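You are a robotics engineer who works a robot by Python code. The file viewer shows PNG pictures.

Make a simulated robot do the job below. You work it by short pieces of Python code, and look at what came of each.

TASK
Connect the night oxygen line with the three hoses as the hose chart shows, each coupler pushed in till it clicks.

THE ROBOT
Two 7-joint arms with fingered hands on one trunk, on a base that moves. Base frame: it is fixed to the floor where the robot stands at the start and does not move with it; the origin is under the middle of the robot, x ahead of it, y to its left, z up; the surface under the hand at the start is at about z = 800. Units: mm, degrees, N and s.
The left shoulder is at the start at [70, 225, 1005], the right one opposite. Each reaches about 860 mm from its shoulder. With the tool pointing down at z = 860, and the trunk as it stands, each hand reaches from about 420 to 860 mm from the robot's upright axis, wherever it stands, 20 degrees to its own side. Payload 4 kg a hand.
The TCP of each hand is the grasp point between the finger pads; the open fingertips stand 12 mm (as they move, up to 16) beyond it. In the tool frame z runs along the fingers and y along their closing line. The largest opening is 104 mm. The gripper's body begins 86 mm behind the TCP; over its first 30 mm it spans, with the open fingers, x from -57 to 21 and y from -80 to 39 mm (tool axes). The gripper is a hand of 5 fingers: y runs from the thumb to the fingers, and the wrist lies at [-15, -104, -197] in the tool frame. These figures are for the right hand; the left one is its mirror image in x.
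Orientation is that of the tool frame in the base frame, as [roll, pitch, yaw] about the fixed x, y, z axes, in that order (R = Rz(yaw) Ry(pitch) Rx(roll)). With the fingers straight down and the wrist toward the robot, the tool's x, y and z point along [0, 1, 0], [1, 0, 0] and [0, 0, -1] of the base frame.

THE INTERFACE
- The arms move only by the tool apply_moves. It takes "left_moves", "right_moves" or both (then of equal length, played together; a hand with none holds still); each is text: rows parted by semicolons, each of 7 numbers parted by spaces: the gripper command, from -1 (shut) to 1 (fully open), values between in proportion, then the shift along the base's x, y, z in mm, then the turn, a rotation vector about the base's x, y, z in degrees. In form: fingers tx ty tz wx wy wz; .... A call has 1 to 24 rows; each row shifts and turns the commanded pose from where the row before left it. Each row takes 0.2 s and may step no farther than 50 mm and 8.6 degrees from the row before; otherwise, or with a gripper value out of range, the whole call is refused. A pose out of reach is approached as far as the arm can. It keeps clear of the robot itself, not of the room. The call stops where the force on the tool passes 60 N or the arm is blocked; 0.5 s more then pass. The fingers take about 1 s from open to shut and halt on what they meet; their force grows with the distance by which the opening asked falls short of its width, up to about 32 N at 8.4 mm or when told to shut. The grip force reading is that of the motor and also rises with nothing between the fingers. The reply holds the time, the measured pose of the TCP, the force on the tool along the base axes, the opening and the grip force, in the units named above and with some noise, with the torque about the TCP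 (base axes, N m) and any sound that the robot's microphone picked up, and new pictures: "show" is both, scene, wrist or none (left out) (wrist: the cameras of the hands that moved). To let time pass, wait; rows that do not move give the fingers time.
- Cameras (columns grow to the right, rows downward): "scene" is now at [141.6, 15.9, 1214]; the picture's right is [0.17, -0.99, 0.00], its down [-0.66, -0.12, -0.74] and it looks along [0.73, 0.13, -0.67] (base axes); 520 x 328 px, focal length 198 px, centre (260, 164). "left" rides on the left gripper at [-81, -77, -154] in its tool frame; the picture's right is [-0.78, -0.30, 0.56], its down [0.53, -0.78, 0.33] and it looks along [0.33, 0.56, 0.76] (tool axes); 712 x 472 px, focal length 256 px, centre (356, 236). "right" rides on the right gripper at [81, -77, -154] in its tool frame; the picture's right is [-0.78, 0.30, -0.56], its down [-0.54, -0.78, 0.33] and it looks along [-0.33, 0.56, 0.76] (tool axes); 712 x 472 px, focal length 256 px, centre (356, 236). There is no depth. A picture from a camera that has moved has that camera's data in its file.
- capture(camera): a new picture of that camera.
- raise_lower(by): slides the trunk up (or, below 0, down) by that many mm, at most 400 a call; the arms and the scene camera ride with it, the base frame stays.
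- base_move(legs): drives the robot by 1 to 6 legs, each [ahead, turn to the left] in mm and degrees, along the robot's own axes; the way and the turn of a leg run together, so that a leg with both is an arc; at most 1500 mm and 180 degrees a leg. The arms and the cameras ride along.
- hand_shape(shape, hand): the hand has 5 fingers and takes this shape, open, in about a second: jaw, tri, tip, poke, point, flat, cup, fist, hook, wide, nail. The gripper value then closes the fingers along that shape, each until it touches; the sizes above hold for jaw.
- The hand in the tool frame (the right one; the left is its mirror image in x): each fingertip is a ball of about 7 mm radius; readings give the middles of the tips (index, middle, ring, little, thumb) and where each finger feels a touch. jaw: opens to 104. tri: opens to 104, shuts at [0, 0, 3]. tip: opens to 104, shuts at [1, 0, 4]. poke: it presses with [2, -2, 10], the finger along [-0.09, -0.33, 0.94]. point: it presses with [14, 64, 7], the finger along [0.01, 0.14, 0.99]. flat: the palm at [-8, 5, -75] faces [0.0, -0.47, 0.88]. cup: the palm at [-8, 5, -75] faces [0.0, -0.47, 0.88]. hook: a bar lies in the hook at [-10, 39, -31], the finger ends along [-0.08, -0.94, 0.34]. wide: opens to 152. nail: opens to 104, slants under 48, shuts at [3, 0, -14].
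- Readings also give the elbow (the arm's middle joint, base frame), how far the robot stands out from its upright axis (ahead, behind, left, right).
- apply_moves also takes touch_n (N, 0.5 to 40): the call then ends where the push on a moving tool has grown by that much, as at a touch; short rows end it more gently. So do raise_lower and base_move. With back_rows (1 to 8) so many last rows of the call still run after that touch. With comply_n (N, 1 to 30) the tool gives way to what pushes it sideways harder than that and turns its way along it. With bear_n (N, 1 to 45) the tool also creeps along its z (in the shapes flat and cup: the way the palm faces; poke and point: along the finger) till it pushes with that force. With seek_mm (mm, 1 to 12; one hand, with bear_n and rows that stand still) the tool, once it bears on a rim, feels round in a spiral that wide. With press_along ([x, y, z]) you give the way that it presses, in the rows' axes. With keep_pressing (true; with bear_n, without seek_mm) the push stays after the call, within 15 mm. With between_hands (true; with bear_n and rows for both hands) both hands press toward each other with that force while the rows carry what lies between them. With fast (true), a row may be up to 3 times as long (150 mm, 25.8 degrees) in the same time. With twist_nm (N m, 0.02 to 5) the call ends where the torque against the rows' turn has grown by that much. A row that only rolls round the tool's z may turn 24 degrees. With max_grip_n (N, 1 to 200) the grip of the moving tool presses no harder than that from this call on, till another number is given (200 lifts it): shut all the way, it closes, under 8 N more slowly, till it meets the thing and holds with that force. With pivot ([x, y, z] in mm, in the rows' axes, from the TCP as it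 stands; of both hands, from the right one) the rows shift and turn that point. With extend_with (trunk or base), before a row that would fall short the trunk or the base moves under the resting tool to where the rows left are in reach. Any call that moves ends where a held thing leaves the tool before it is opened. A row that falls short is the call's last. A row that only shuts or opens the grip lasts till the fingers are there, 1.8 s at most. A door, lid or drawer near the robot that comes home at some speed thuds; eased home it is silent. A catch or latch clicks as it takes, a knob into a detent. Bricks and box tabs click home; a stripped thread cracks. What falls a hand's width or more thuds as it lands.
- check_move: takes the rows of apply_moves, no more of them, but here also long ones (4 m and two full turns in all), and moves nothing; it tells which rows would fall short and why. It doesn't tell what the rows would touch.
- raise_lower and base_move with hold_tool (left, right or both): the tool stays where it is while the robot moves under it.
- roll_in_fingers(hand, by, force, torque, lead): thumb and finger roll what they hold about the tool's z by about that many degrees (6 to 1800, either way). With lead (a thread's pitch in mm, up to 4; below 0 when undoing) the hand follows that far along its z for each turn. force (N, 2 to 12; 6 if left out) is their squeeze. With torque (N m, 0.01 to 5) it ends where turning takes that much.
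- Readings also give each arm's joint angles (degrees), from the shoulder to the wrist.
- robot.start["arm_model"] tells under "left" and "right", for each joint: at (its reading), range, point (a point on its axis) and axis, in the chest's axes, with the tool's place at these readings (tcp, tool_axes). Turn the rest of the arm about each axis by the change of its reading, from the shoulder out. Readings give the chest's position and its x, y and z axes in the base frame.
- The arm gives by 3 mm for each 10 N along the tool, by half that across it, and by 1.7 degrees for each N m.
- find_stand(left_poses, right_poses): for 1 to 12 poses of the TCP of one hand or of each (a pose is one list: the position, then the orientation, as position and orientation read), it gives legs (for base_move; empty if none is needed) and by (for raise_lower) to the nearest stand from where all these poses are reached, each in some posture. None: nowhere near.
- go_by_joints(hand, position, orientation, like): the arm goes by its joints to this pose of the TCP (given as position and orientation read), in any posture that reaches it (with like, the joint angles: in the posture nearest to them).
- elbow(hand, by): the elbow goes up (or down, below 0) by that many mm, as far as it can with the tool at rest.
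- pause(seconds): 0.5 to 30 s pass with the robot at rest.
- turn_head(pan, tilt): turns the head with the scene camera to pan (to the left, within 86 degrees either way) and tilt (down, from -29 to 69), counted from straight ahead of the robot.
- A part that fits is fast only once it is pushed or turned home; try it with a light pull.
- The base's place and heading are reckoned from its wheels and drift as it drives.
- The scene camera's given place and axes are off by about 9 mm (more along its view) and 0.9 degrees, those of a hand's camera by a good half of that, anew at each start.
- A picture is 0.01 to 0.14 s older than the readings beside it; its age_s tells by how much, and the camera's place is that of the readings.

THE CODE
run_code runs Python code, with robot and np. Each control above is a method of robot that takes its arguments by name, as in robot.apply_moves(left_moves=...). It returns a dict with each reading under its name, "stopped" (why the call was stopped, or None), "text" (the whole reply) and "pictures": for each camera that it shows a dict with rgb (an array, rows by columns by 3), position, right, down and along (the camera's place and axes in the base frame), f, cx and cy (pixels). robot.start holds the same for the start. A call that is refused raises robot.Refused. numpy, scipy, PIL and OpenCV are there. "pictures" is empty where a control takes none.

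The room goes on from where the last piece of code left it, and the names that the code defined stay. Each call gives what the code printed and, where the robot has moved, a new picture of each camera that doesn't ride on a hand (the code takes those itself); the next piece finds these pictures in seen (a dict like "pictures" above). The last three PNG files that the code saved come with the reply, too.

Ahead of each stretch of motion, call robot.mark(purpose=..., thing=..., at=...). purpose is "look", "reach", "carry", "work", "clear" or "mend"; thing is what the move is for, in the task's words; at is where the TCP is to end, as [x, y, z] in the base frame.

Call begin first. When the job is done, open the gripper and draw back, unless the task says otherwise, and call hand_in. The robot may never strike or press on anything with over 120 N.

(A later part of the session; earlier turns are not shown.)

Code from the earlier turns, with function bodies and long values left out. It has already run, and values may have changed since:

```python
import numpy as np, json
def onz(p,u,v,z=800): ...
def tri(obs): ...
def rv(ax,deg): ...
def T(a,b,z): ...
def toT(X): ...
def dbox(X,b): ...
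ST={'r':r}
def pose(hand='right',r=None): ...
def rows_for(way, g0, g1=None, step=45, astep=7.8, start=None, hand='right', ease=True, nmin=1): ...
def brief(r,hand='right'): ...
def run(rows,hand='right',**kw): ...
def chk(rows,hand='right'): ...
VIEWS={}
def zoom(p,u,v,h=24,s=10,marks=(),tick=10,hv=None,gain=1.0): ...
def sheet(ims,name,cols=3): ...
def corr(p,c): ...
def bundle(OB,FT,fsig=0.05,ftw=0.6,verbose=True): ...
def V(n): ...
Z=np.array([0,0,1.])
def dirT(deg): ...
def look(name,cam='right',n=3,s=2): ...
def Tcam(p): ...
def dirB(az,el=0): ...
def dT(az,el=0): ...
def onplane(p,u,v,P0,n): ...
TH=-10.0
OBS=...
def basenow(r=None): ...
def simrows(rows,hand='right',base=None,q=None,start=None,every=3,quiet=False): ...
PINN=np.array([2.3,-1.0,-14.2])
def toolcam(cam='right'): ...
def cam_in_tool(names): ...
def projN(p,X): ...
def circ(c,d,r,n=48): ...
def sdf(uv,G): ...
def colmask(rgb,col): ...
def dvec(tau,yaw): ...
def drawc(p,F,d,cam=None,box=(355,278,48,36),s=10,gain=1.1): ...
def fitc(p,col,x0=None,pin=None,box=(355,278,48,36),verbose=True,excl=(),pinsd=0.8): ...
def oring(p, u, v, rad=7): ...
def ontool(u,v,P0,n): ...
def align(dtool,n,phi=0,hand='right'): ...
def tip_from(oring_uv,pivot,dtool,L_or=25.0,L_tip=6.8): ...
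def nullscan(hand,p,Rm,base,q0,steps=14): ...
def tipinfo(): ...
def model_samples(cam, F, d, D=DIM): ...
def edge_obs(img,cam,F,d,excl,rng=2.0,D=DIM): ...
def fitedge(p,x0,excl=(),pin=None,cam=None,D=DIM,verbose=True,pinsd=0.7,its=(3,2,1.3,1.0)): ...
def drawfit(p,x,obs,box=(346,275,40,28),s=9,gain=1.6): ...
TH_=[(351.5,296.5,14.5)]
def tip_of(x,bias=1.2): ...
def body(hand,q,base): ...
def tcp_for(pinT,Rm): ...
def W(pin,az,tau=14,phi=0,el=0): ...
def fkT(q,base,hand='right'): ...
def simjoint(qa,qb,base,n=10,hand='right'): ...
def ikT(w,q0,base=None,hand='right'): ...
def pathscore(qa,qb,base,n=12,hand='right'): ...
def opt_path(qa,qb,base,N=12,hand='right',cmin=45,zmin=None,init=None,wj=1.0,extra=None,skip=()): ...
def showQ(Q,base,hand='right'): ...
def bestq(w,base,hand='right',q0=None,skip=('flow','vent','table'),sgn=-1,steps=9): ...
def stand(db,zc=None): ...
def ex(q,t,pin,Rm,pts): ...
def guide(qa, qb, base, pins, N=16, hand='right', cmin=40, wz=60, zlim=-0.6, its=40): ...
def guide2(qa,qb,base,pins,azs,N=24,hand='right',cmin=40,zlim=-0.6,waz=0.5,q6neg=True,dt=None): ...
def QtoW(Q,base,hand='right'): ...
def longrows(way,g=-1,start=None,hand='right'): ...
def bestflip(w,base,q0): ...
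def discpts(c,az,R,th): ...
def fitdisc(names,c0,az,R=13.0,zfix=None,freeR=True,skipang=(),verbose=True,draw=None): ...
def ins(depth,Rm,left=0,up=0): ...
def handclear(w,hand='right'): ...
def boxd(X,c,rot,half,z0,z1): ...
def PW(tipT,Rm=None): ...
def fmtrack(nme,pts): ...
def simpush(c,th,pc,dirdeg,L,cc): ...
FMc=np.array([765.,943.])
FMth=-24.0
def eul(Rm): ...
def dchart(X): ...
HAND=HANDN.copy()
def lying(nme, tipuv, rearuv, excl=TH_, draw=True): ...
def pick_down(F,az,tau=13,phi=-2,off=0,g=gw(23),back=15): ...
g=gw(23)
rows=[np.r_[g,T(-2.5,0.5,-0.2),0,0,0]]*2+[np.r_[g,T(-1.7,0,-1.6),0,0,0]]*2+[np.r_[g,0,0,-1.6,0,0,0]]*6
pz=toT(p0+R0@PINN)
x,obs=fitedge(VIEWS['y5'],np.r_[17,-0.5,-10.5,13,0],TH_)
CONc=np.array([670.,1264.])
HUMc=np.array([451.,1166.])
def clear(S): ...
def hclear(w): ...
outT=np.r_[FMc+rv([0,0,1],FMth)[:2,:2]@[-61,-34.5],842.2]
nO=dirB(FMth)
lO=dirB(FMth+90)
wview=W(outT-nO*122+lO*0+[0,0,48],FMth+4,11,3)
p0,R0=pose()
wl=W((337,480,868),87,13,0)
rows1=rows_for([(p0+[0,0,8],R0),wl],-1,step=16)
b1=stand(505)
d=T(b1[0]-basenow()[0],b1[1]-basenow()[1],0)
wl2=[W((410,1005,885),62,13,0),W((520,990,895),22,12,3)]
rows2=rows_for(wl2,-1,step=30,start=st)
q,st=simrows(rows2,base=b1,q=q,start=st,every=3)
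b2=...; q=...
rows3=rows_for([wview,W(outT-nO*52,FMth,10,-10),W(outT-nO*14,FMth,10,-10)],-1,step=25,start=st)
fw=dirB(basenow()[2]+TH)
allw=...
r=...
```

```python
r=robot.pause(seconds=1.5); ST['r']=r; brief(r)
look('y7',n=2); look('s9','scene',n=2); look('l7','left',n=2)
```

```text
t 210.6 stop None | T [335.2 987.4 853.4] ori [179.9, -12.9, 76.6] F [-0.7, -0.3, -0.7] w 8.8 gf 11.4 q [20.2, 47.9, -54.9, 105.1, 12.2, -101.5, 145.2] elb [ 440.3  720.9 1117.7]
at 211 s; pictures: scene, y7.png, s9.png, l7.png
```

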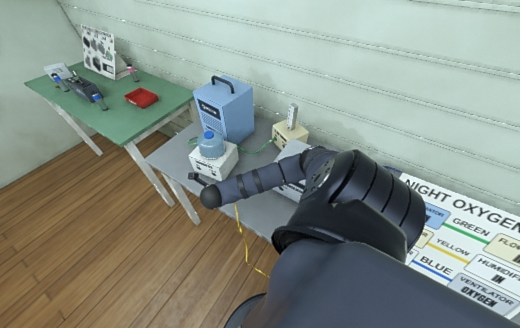

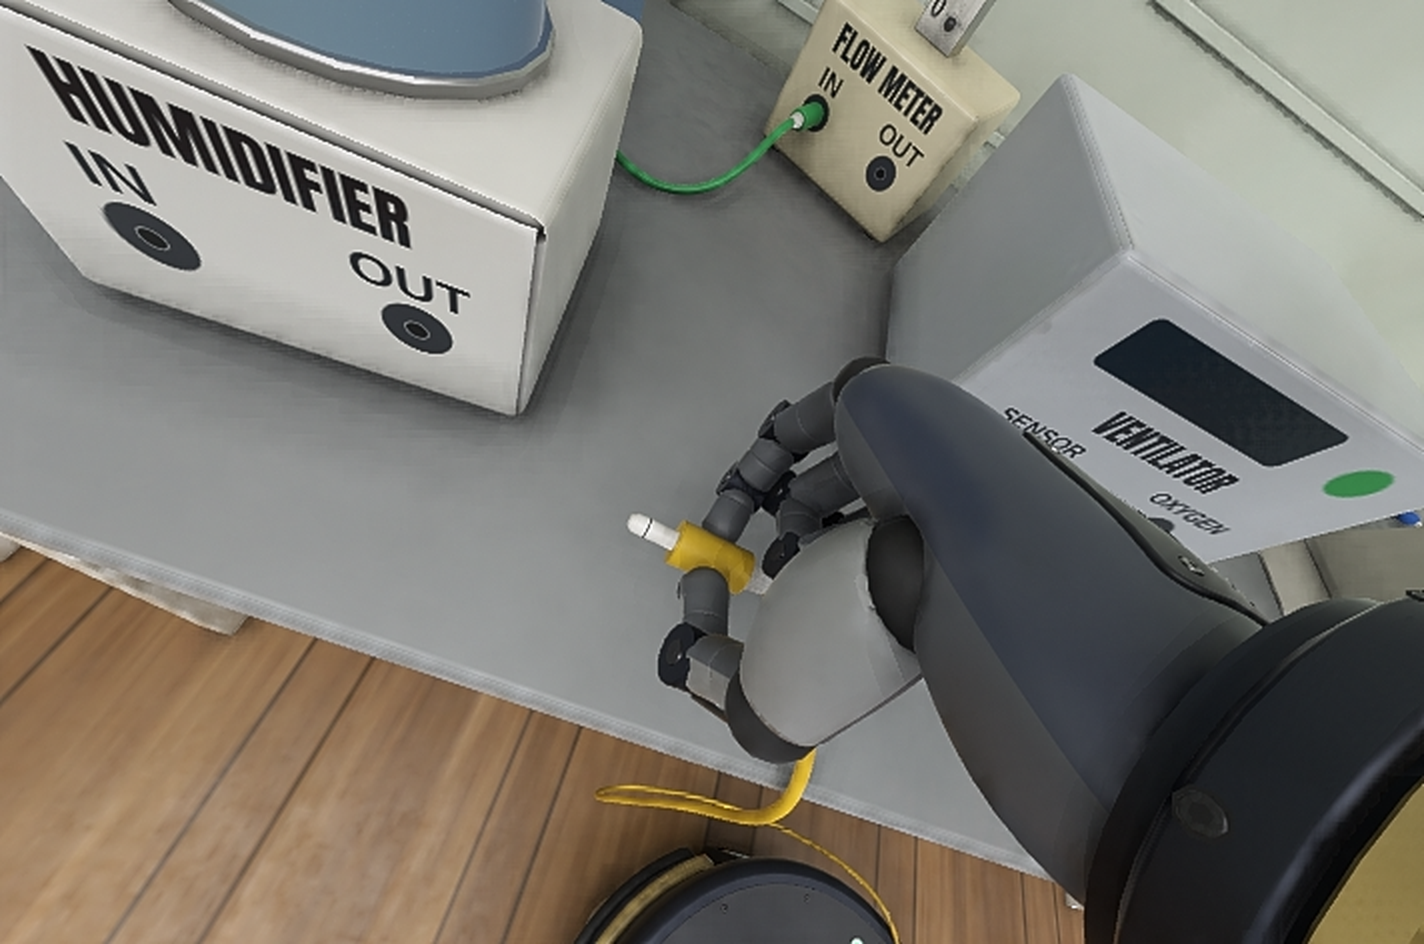

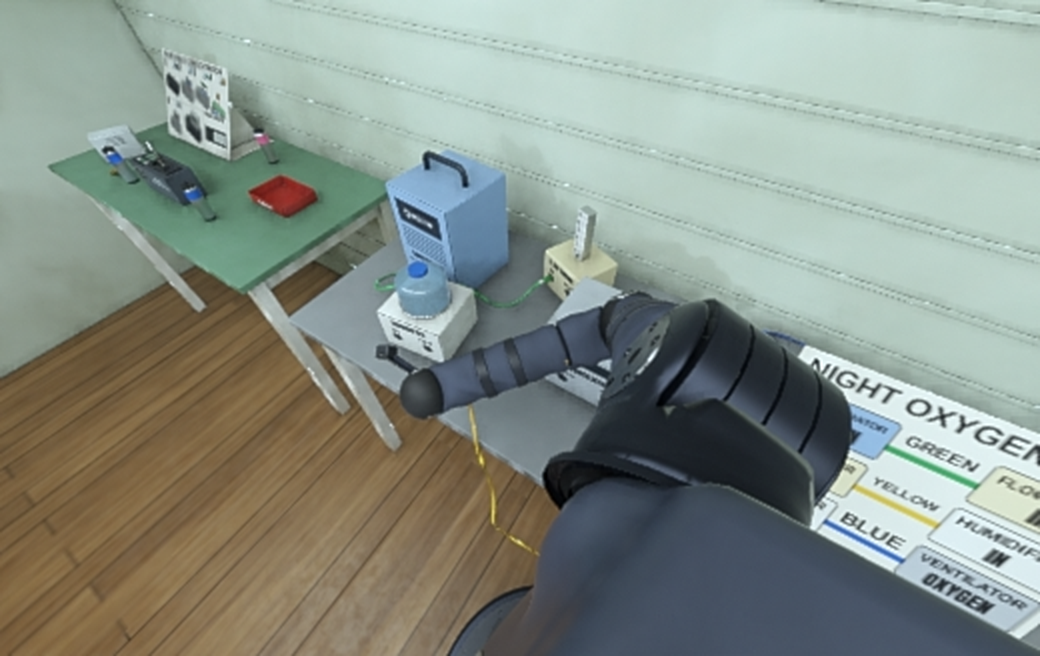

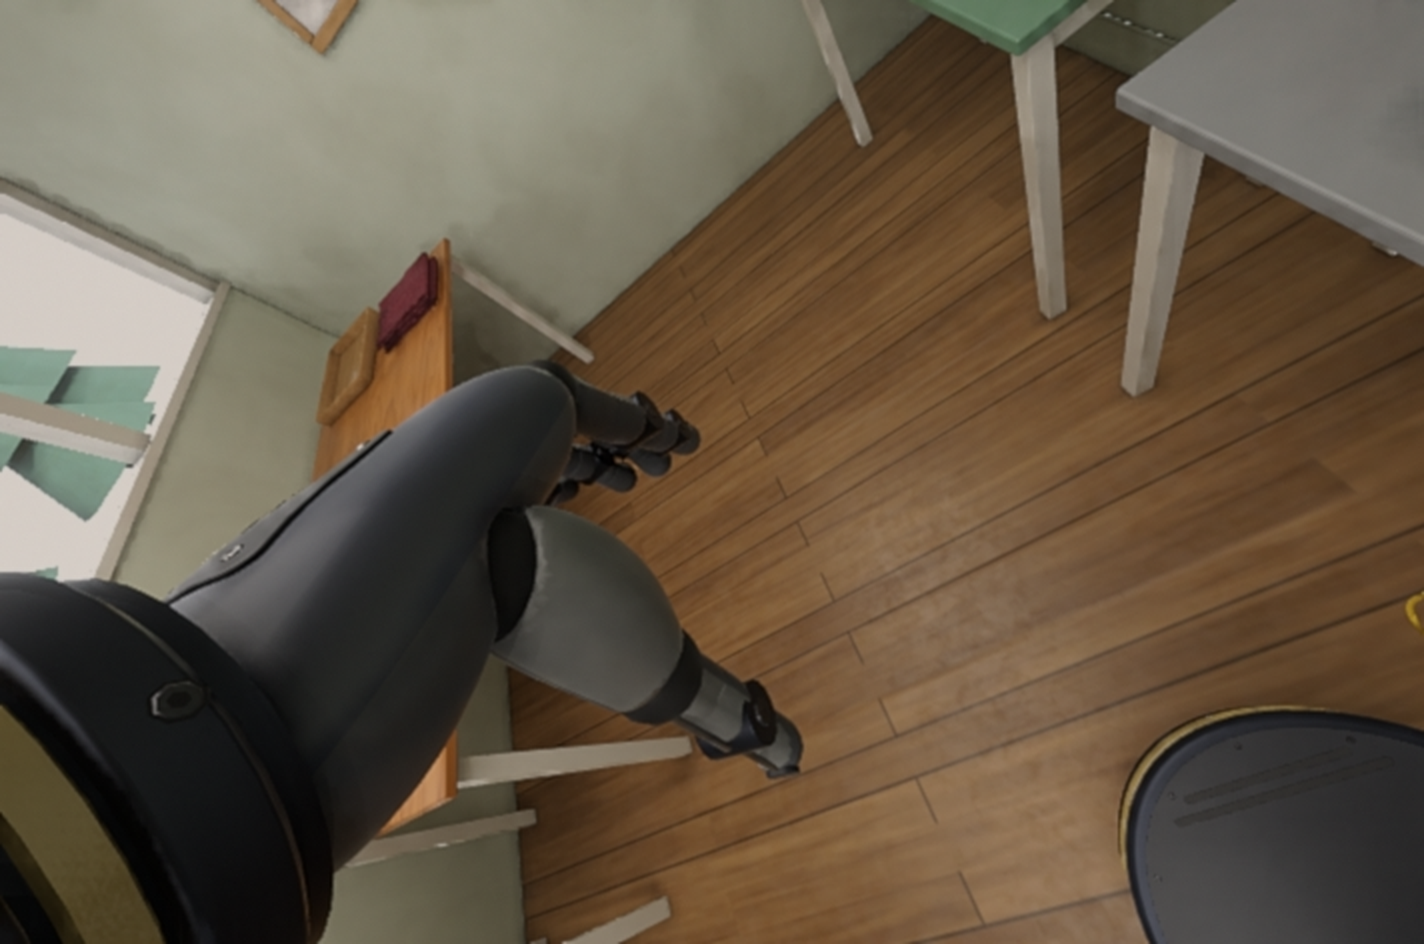

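```python
pr=Tcam(V('y7')); ps=Tcam(VIEWS['s9']); pl=Tcam(VIEWS['l7'])
print(pr['position'],ps['position'],pl['position'])
print('low bend',tri([(pr,598/2,796/2),(ps,495/2,526/2)]),onz(pr,598/2,796/2,3),onz(pl,1410/2,610/2,3))
for uv in [(650,804),(720,817),(780,828),(830,855),(870,895),(895,940)]: print(uv,np.round(onz(pr,uv[0]/2,uv[1]/2,3)))
print('edge cross',onz(pr,800/2,785/2,803))
for uv in [(495,526),(520,543),(538,553)]: print('s',uv,np.round(onz(ps,uv[0]/2,uv[1]/2,3)))
for uv in [(690,850),(790,858),(860,890),(890,935),(620,880)]: print('base',uv,np.round(onz(pr,uv[0]/2,uv[1]/2,50)),np.round(onz(pr,uv[0]/2,uv[1]/2,250)))
for nme,c in [('y7',onz(pr,152/2,236/2,842.2)),('y7',onz(pr,416/2,329/2,842.2))]: fitdisc([nme],c,7.7,R=12.4,zfix=842.2)
fitdisc(['y7'],onz(pr,880/2,174/2,842.2),-24,R=12.4,zfix=842.2)
zoom(VIEWS['y7'],370,420,h=100,s=8,hv=52,tick=20,gain=1.5).save('z.png')
```

```text
[ 263.2 1031.7 1015.5] [  52.6  654.1 1528.4] [-157.8  909.6 1418.9]
low bend (array([259.9, 874.8, 292.5]), [array([ 1.6, -2. ]), array([-0.8,  0.6])]) [251.8 815.2   3. ] [354.2 858.6   3. ]
(650, 804) [262. 723.   3.]
(720, 817) [273. 591.   3.]
(780, 828) [283. 469.   3.]
(830, 855) [265. 358.   3.]
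(870, 895) [223. 264.   3.]
(895, 940) [169. 205.   3.]
edge cross [283.7 907.2 803. ]
s (495, 526) [315. 924.   3.]
s (520, 543) [316. 820.   3.]
s (538, 553) [323. 752.   3.]
base (690, 850) [217. 652.  50.] [227. 731. 250.]
base (790, 858) [244. 468.  50.] [248. 585. 250.]
base (860, 890) [228. 321.  50.] [235. 469. 250.]
base (890, 935) [178. 254.  50.] [196. 415. 250.]
base (620, 880) [158. 753.  50.] [180. 811. 250.]
['y7'] centre [ 374.2 1194.8  842.2] R 12.28 n [48] rms 0.23 [array([ 76.9, 119.2])]
['y7'] centre [ 384.3 1113.5  842.2] R 12.27 n [48] rms 0.13 [array([208.9, 165. ])]
['y7'] centre [704.4 927.1 842.2] R 12.28 n [48] rms 0.10 [array([440.3,  87. ])]
at 211 s; pictures: z.png
```

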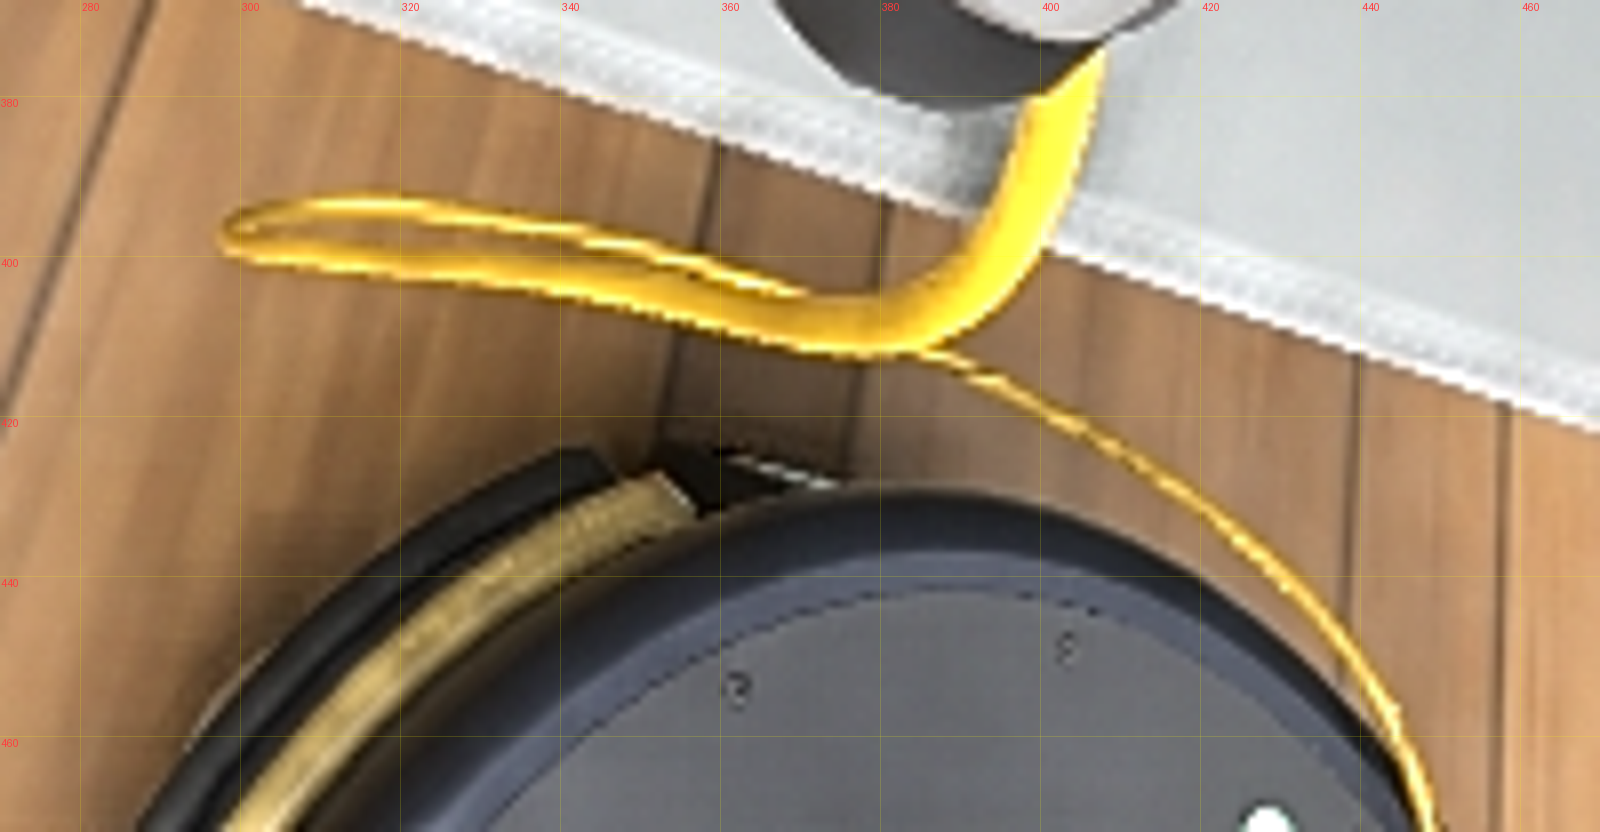

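```python
wl2=[W((410,1000,890),62,13,0),W((545,988,915),22,12,3)]
rows2=rows_for(wl2,-1,step=26); q,st=simrows(rows2,every=3); 
fw=dirB(basenow()[2]+TH)
allw=wl2+[(wl2[-1][0]-fw*k,wl2[-1][1]) for k in (150,300,450,560)]+[(w[0]-fw*560,w[1]) for w in [wview,W(outT-nO*52,FMth,10,-10),W(outT-nO*14,FMth,10,-10)]]
chk(longrows(allw))
r=run(rows2[:6]); 
if not r['stopped'] and np.linalg.norm(r['right_force'])<3: r=run(rows2[6:])
look('y8',n=2); look('s10','scene',n=2)
```

```text
2 [392.2 997.2 870.8] q [  22.   48.  -47.   98.   20. -107.  151.] err 0.000 elb [ 443.  729. 1122.] hum 67
5 [ 460.7 1002.5  886.5] q [  24.   49.  -38.   87.   27. -110.  156.] err 0.000 elb [ 446.  738. 1130.] hum 48
8 [532.4 991.2 898.8] q [  27.   50.  -30.   73.   32. -112.  161.] err 0.000 elb [ 451.  746. 1141.] vent 42
9 [545.7 988.  900.6] q [  27.   50.  -28.   70.   33. -112.  161.] err 0.000 elb [ 452.  748. 1144.] vent 42
worst (42, 'vent', 7)
9 rows: every row is in reach
right fingertips at the last pose, as now bent (base frame): [[734.0, 247.0, 844.0], [729.0, 275.0, 883.0], [717.0, 287.0, 886.0], [707.0, 295.0, 889.0], [747.0, 267.0, 841.0]]
t 212.3 stop None | T [ 457.7 1001.3  885.3] ori [-178.8, -12.7, 36.5] F [0.4, -0.7, 0.2] w 8.8 gf 10.9 q [24.1, 48.2, -37.5, 86.7, 26.7, -110.5, 155.9] elb [ 443.7  738.3 1128.6]
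   >> right joints allow a turn about the tool's z of: [20.0, -150.0]
t 213.8 stop None | T [544.2 989.2 899.2] ori [-176.7, -11.9, 11.6] F [0.1, 0.0, 0.1] w 8.9 gf 11.3 q [26.9, 49.1, -26.9, 70.1, 31.8, -111.8, 160.2] elb [ 447.4  743.7 1138.9]
   >> right joints allow a turn about the tool's z of: [20.0, -160.0]
at 214 s; pictures: scene, y8.png, s10.png
```

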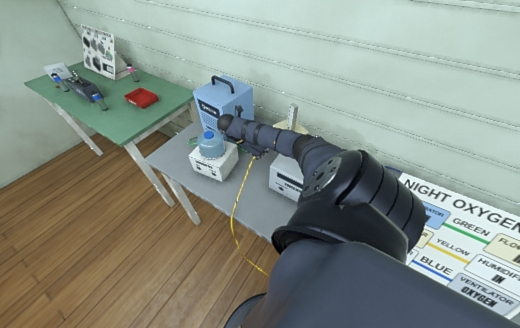

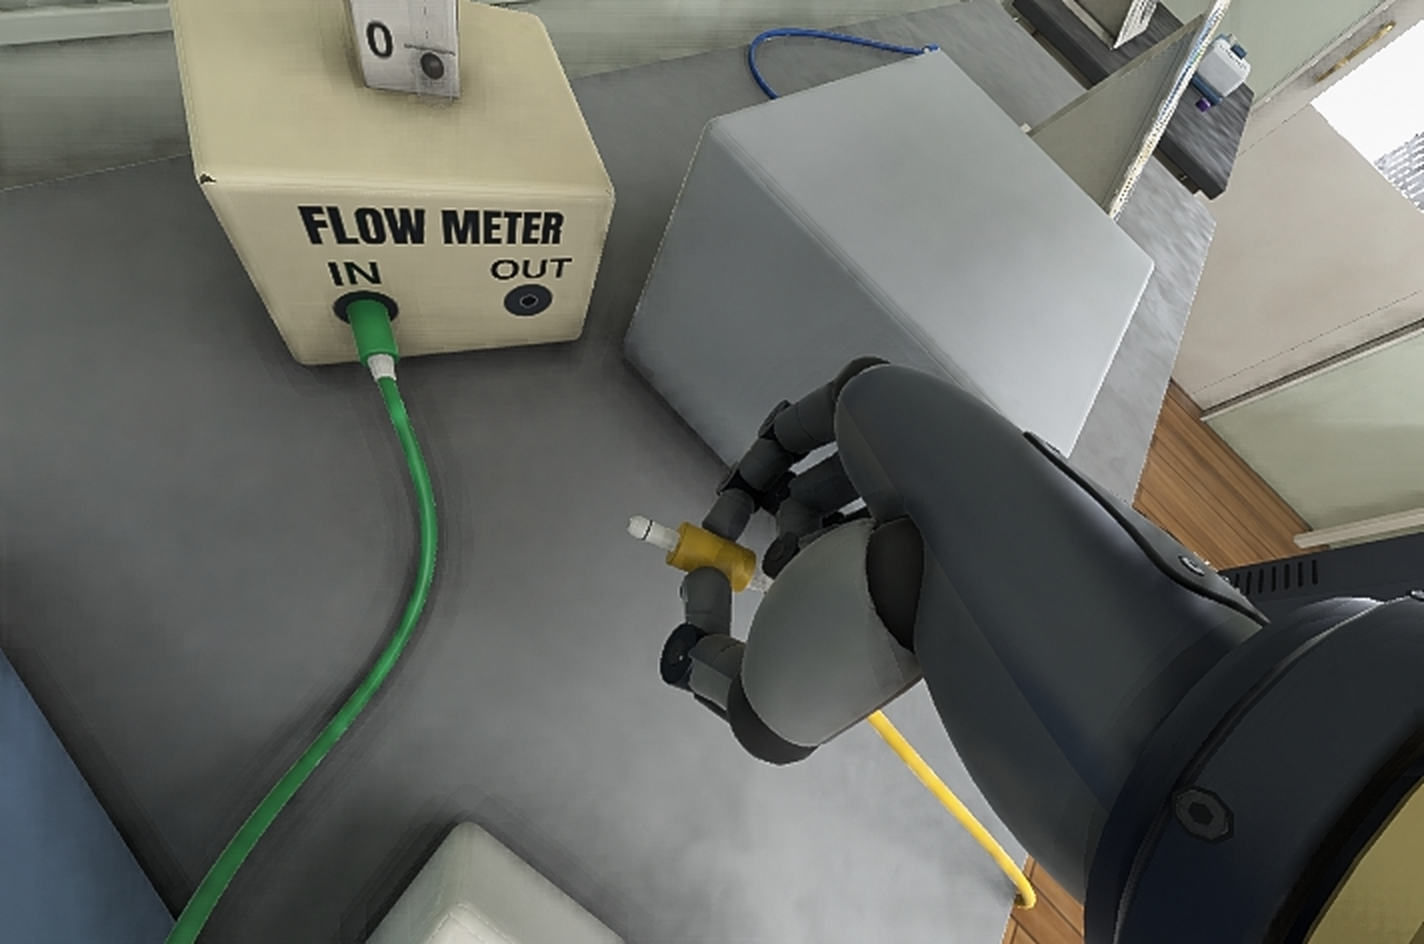

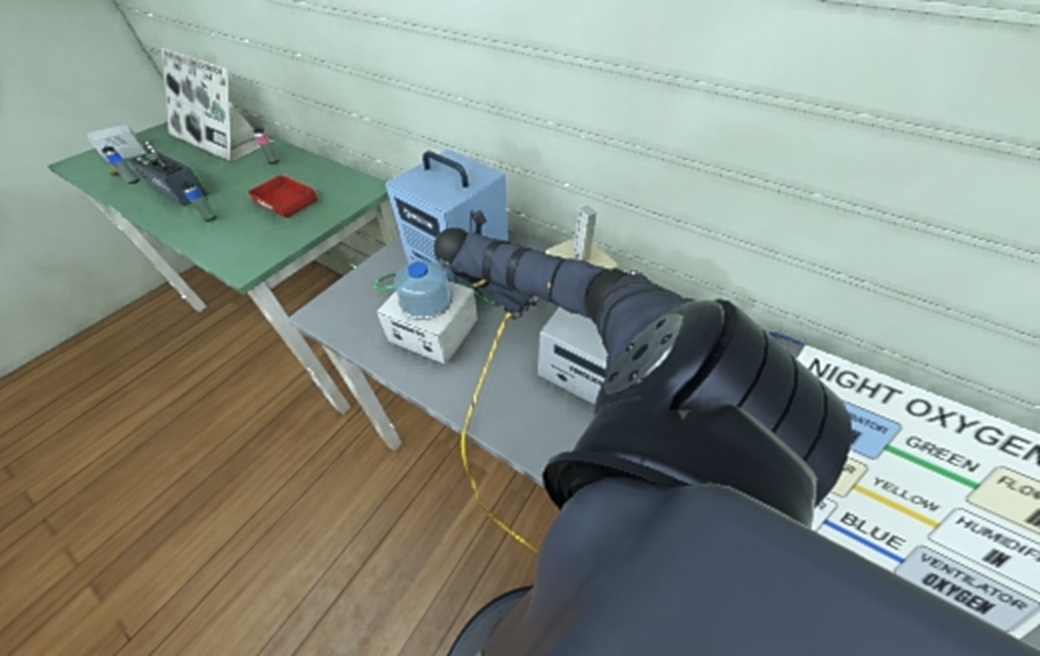

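```python
p=Tcam(V('y8')); fitdisc(['y8'],onz(p,528/2,300/2,842.2),-24,R=12.4,zfix=842.2)
r=robot.base_move(legs=[[550,0]],hold_tool='right'); ST['r']=r; brief(r); print(r['robot x, y, heading'],basenow())
look('y9',n=4); look('s11','scene',n=2)
x,obs=fitedge(VIEWS['y9'],x,TH_); print(tip_of(x))
```

```text
['y8'] centre [696.5 927.8 842.2] R 12.26 n [48] rms 0.11 [array([264.3, 150.3])]
t 225.6 stop None | T [547.6 993.2 899.8] ori [-176.8, -11.9, 11.0] F [0.6, 0.9, -0.4] w 8.8 gf 11.8 q [-66.7, -0.5, 56.8, 117.2, 16.2, -77.8, 120.7] elb [ 220.6  885.3 1190.4]
[176.0, 1102.0, 80.0] (np.float64(-17.593817835602547), np.float64(1116.2024895035702), 90.0, np.float64(1331.1))
F [14.9 -0.3 -6.9] tau 13.1 yaw -3.8 tip [31.  -1.4 -3.2] n 65 rms 0.28 {'f': -0.1, 'r': 0.01, 'o': 0.16} axis@pinch [ 3.5  0.4 -9.6]
[31.3 -2.  -4.2]
at 227 s; pictures: scene, y9.png, s11.png
```

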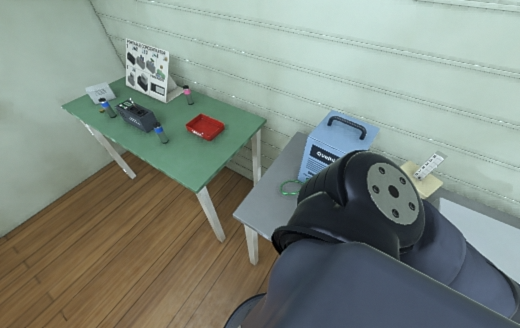

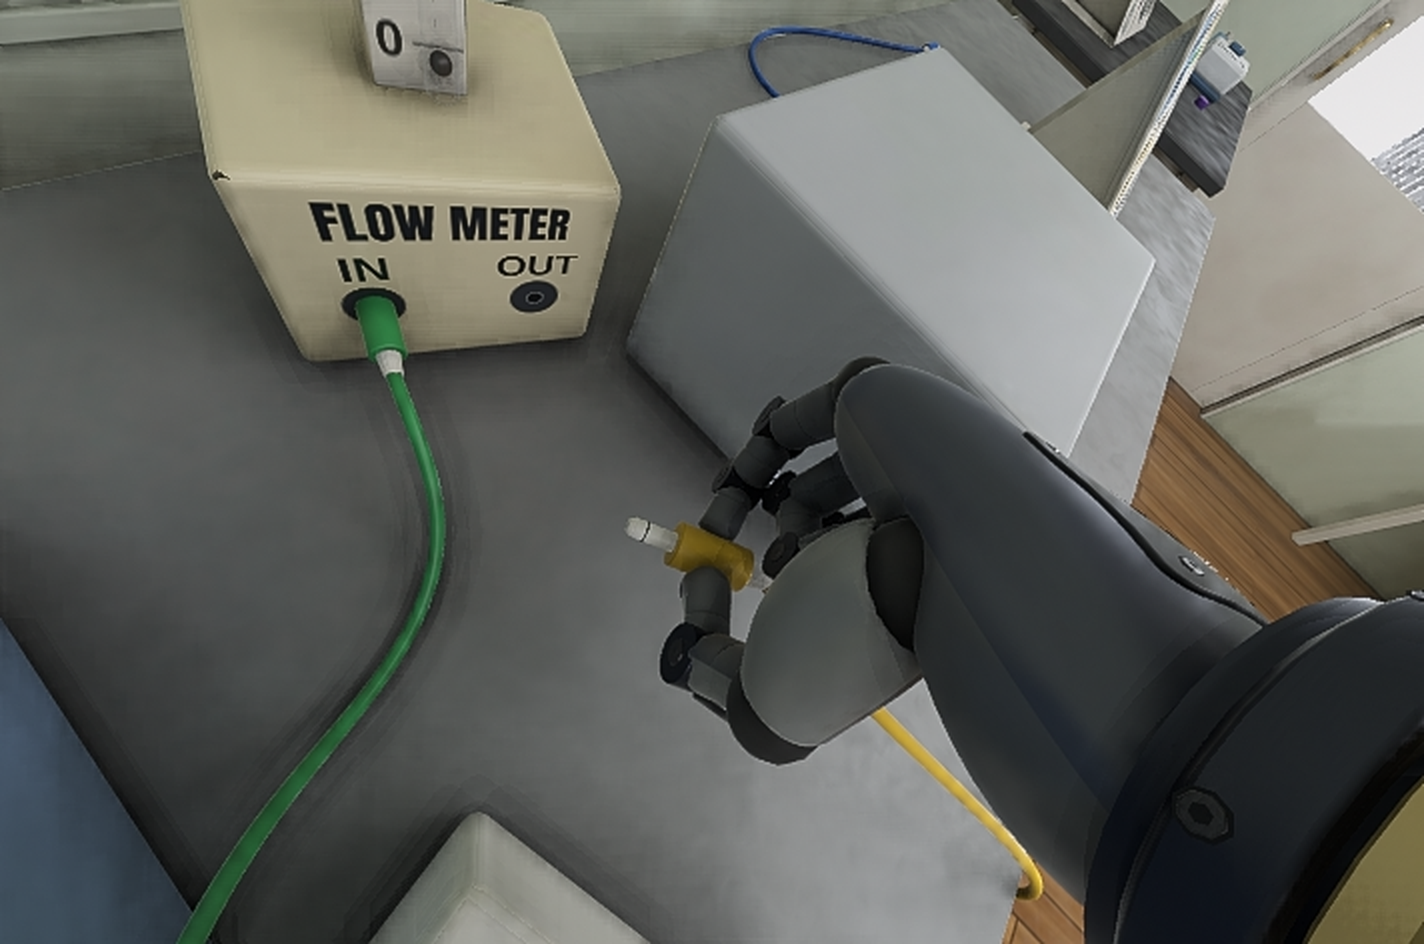

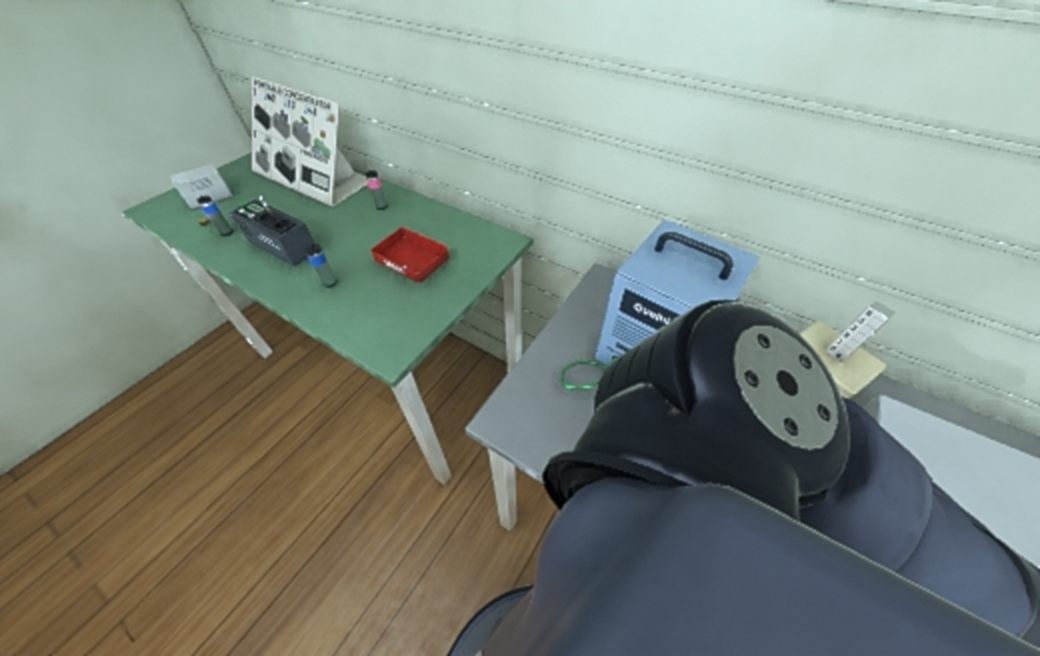

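```python
r=ST['r']; print(r['right_fingertips'],r['right_touch'])
for nme in ['y5','y7','y8','y9']:
    xx,obs=fitedge(VIEWS[nme],x,TH_)
sheet([zoom(VIEWS[k],350,275,h=46,s=7,hv=60,gain=1.6) for k in ('y5','y8','y9')],'z.png',3)
p=Tcam(V('y9')); cO,_=fitdisc(['y9'],onz(p,534/2,297/2,842.2),-24,R=12.4,zfix=842.2)
a1,a2=onz(p,320/2,361/2,801),onz(p,575/2,338/2,801); print(a1,a2,np.degrees(np.arctan2(*(a1-a2)[1::-1]))-90)
print('vent corner',onz(p,626/2,348/2,802),onz(p,720/2,455/2,802),'conc',onz(p,100/2,760/2,802),'hum',onz(p,478/2,812/2,802))
```

```text
[[4.1, 11.5, -14.2], [-9.1, -3.3, -59.2], [-24.8, -5.1, -65.0], [-36.3, -6.2, -69.5], [2.9, -13.7, -16.1]] [[4.3, 7.1, -12.6], None, None, None, [3.1, -8.1, -13.5]]
F [ 15.9  -0.9 -10.1] tau 14.5 yaw -2.6 tip [32.  -1.7 -5.9] n 65 rms 0.24 {'f': -0.05, 'r': -0.02, 'o': 0.04} axis@pinch [  3.5  -0.4 -13.3]
F [15.1  0.1 -7.5] tau 13.1 yaw -0.4 tip [31.2  0.  -3.8] n 63 rms 0.37 {'f': -0.01, 'r': -0.01, 'o': 0.18, 't': -0.32} axis@pinch [  3.5   0.2 -10.2]
F [14.8 -0.3 -7.8] tau 14.4 yaw -2.1 tip [30.8 -0.9 -3.7] n 66 rms 0.30 {'f': -0.1, 'r': 0.03, 'o': 0.21} axis@pinch [  3.5   0.2 -10.7]
F [14.9 -0.3 -6.9] tau 13.0 yaw -3.9 tip [31.  -1.5 -3.2] n 65 rms 0.28 {'f': -0.09, 'r': 0.01, 'o': 0.16} axis@pinch [ 3.5  0.4 -9.5]
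['y9'] centre [700.4 927.6 842.2] R 12.25 n [48] rms 0.14 [array([267.2, 148.6])]
[ 744.8 1017.8  801. ] [689.8 901.1 801. ] -25.20985684391853
vent corner [666.8 879.3 802. ] [576.  884.8 802. ] conc [ 642.8 1157.6  802. ] hum [ 536.1 1092.7  802. ]
at 227 s; pictures: z.png
```

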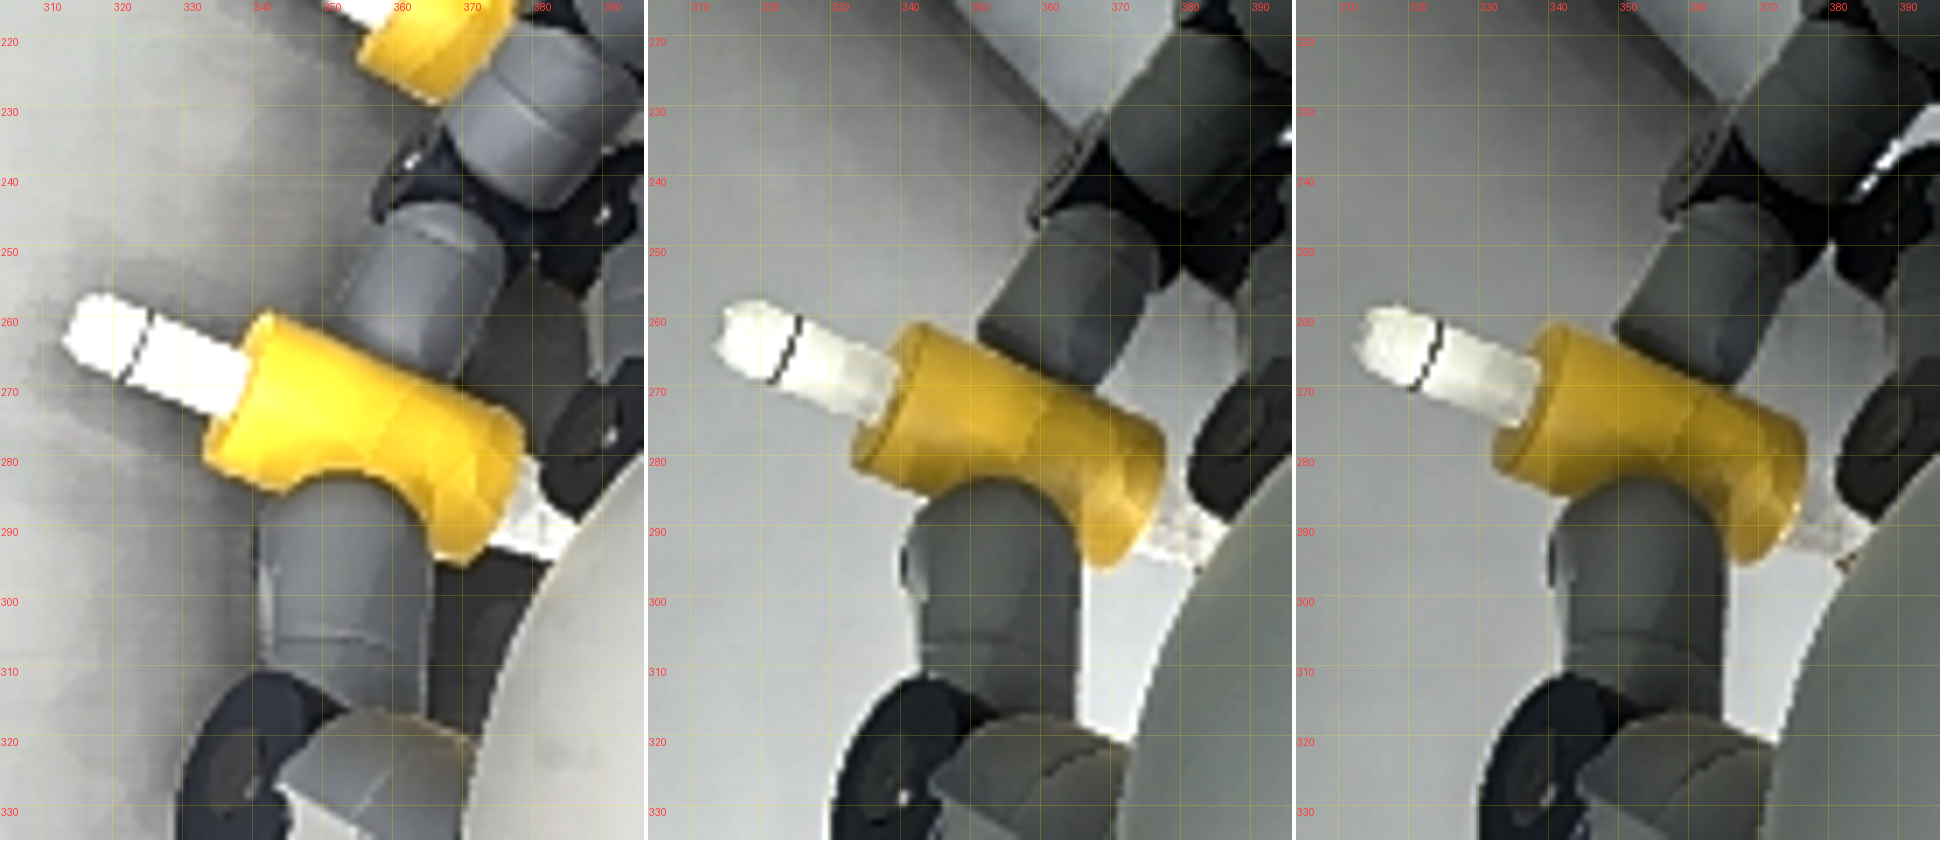

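```python
FMc=np.array([769.,934.5]); FMth=-25.0; CONc=np.array([672.,1259.]); HUMc=np.array([453.,1161.]); OBS['vent']=(np.array([475.,650,800]),np.array([667.,883,952]))
port=T(*cO); n=dT(FMth); lt=np.cross(Z,n); tipt=tip_of(x)
Rin=align(dvec(12,-3),n,-11)
wv=ins(-85,align(dvec(12,-3),dT(FMth+3),-3),left=4,up=32); print(hclear(wv),hclear(ins(-20,Rin)),hclear(ins(17,Rin)))
rows=rows_for([wv],-1,step=25,astep=6); simrows(rows,every=3); chk(rows+rows_for([ins(-20,Rin),ins(17,Rin)],-1,step=25,start=wv))
r=run(rows)
look('y10',n=4)
x,obs=fitedge(VIEWS['y10'],x,TH_); tipt=tip_of(x); print(tipt); tipinfo()
c2,_=fitdisc(['y10'],cO,FMth,R=12.3,zfix=842.2); fitdisc(['y9','y10'],cO,FMth,R=12.3)
drawfit(VIEWS['y10'],x,obs,gain=1.3).save('fit.png')
```

```text
{'conc': 23} {'vent': 30, 'conc': 25, 'flow': 39} {'vent': 15, 'conc': 38, 'flow': 2, 'tube': 35}
2 [563.1 988.2 888.4] q [-60.   5.  59. 111.  15. -90. 129.] err 0.000 elb [ 251.  908. 1157.] vent 56
5 [581.4 982.4 875. ] q [ -52.   11.   62.  100.   15. -101.  138.] err 0.000 elb [ 288.  940. 1125.] conc 31
8 [597.  977.4 863.6] q [ -45.   17.   64.   88.   15. -108.  145.] err 0.000 elb [ 320.  971. 1106.] conc 20
worst (20, 'conc', 8)
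15 rows: every row is in reach
right fingertips at the last pose, as now bent (base frame): [[835.0, 791.0, 847.0], [830.0, 821.0, 885.0], [818.0, 834.0, 887.0], [809.0, 843.0, 889.0], [848.0, 810.0, 845.0]]
t 229.2 stop None | T [597.5 977.7 861.9] ori [177.0, -12.2, -34.3] F [-0.1, 0.1, -0.5] w 8.6 gf 11.4 q [-42.3, 15.5, 66.5, 88.6, 10.4, -108.4, 141.5] elb [ 312.5  979.9 1094.4]
   >> right joints allow a turn about the tool's z of: [40.0, -120.0]
F [15.6 -0.4 -7.1] tau 12.5 yaw -3.0 tip [31.8 -1.2 -3.5] n 63 rms 0.25 {'f': -0.02, 'r': 0.02, 'o': 0.09, 't': -0.08} axis@pinch [ 3.5  0.3 -9.8]
[32.1 -1.7 -4.5]
   tip depth -84.0 left 4.3 up 30.8 | F along -0.1 left 0.0 up -0.5 [4.1, 11.5, -14.2] [2.4, -12.9, -14.5] [[3.9, 6.2, -12.7], None, None, None, [3.8, -9.3, -14.5]]
['y10'] centre [699.  927.6 842.2] R 12.38 n [48] rms 0.13 [array([195.1, 223.4])]
['y9', 'y10'] centre [698.5 929.4 845.2] R 12.11 n [48, 48] rms 0.14 [array([267.2, 148.6]), array([195.1, 223.4])]
at 229 s; pictures: scene, y10.png, fit.png
```

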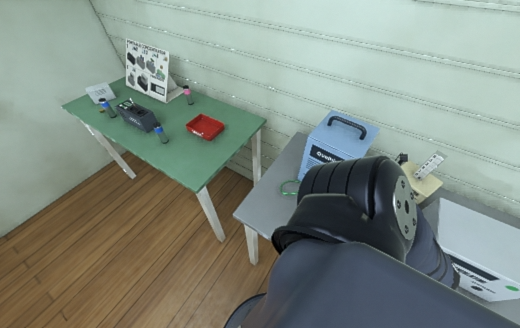

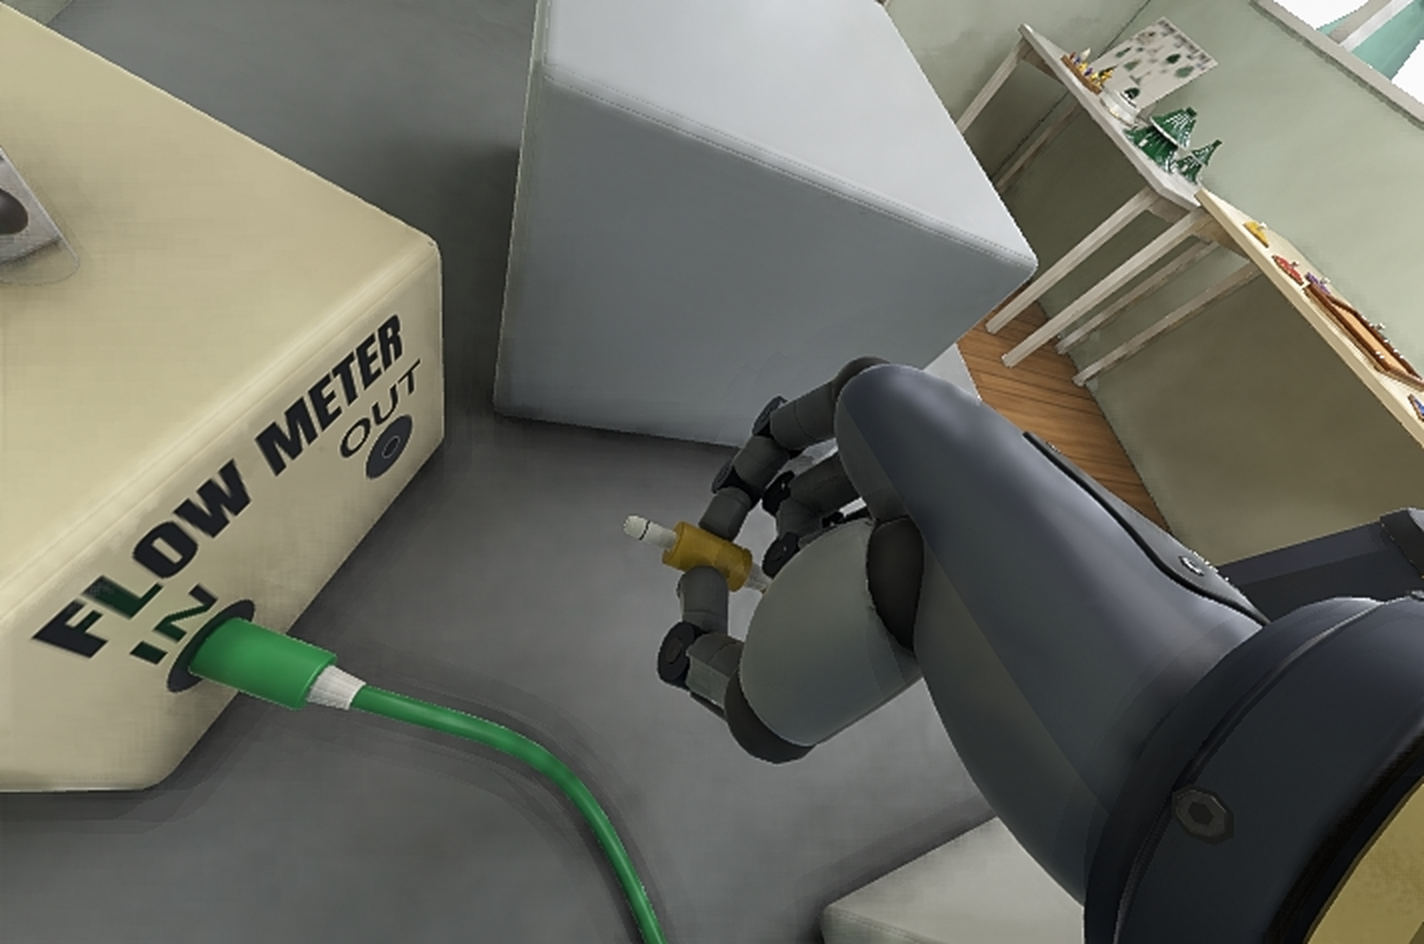

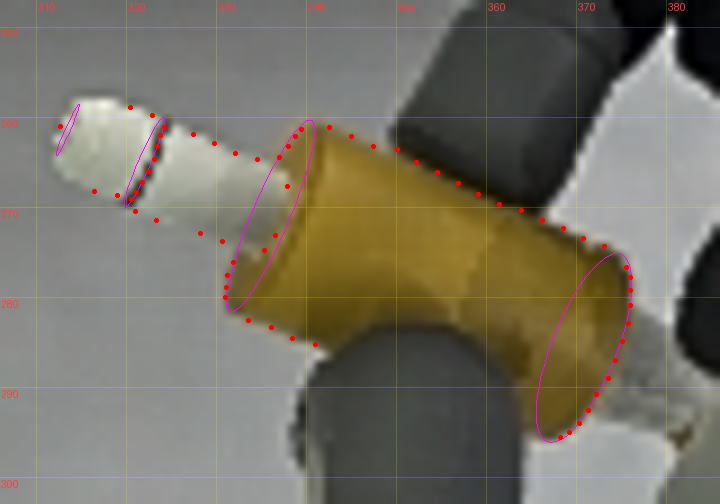

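```python
port=T(*c2)+lt*0.6+Z*0.5
Rin=align(dvec(11.5,-3),n,-11)
wa=ins(-45,Rin,left=2,up=8); wb=ins(-20,Rin)
rows=rows_for([wa,wb],-1,step=16,astep=4); simrows(rows,quiet=True)
r=run(rows)
look('y11',n=4)
x,obs=fitedge(VIEWS['y11'],x,TH_); tipt=tip_of(x); print(tipt); tipinfo()
drawfit(VIEWS['y11'],x,obs,gain=1.3).save('fit.png')
```

```text
worst (13, 'conc', 2)
t 230.9 stop None | T [653.4 945.1 832.1] ori [168.9, -11.5, -35.7] F [-1.0, 0.6, 0.4] w 8.9 gf 12.2 q [-36.7, 29.1, 63.1, 59.8, 6.9, -101.5, 139.6] elb [ 386.4 1025.2 1096.6]
   >> right joints allow a turn about the tool's z of: [60.0, -130.0]
F [16.  -0.1 -7.3] tau 12.3 yaw -1.4 tip [32.2 -0.6 -3.8] n 67 rms 0.32 {'f': -0.07, 'r': -0.03, 'o': 0.16, 't': 0.02} axis@pinch [  3.5   0.2 -10. ]
[32.5 -1.1 -4.8]
   tip depth -17.7 left -2.4 up 0.3 | F along -1.2 left -0.1 up 0.4 [4.1, 11.5, -14.2] [3.9, -13.3, -14.5] [[3.8, 7.4, -12.5], None, None, None, [4.0, -8.4, -14.5]]
at 233 s; pictures: scene, y11.png, fit.png
```

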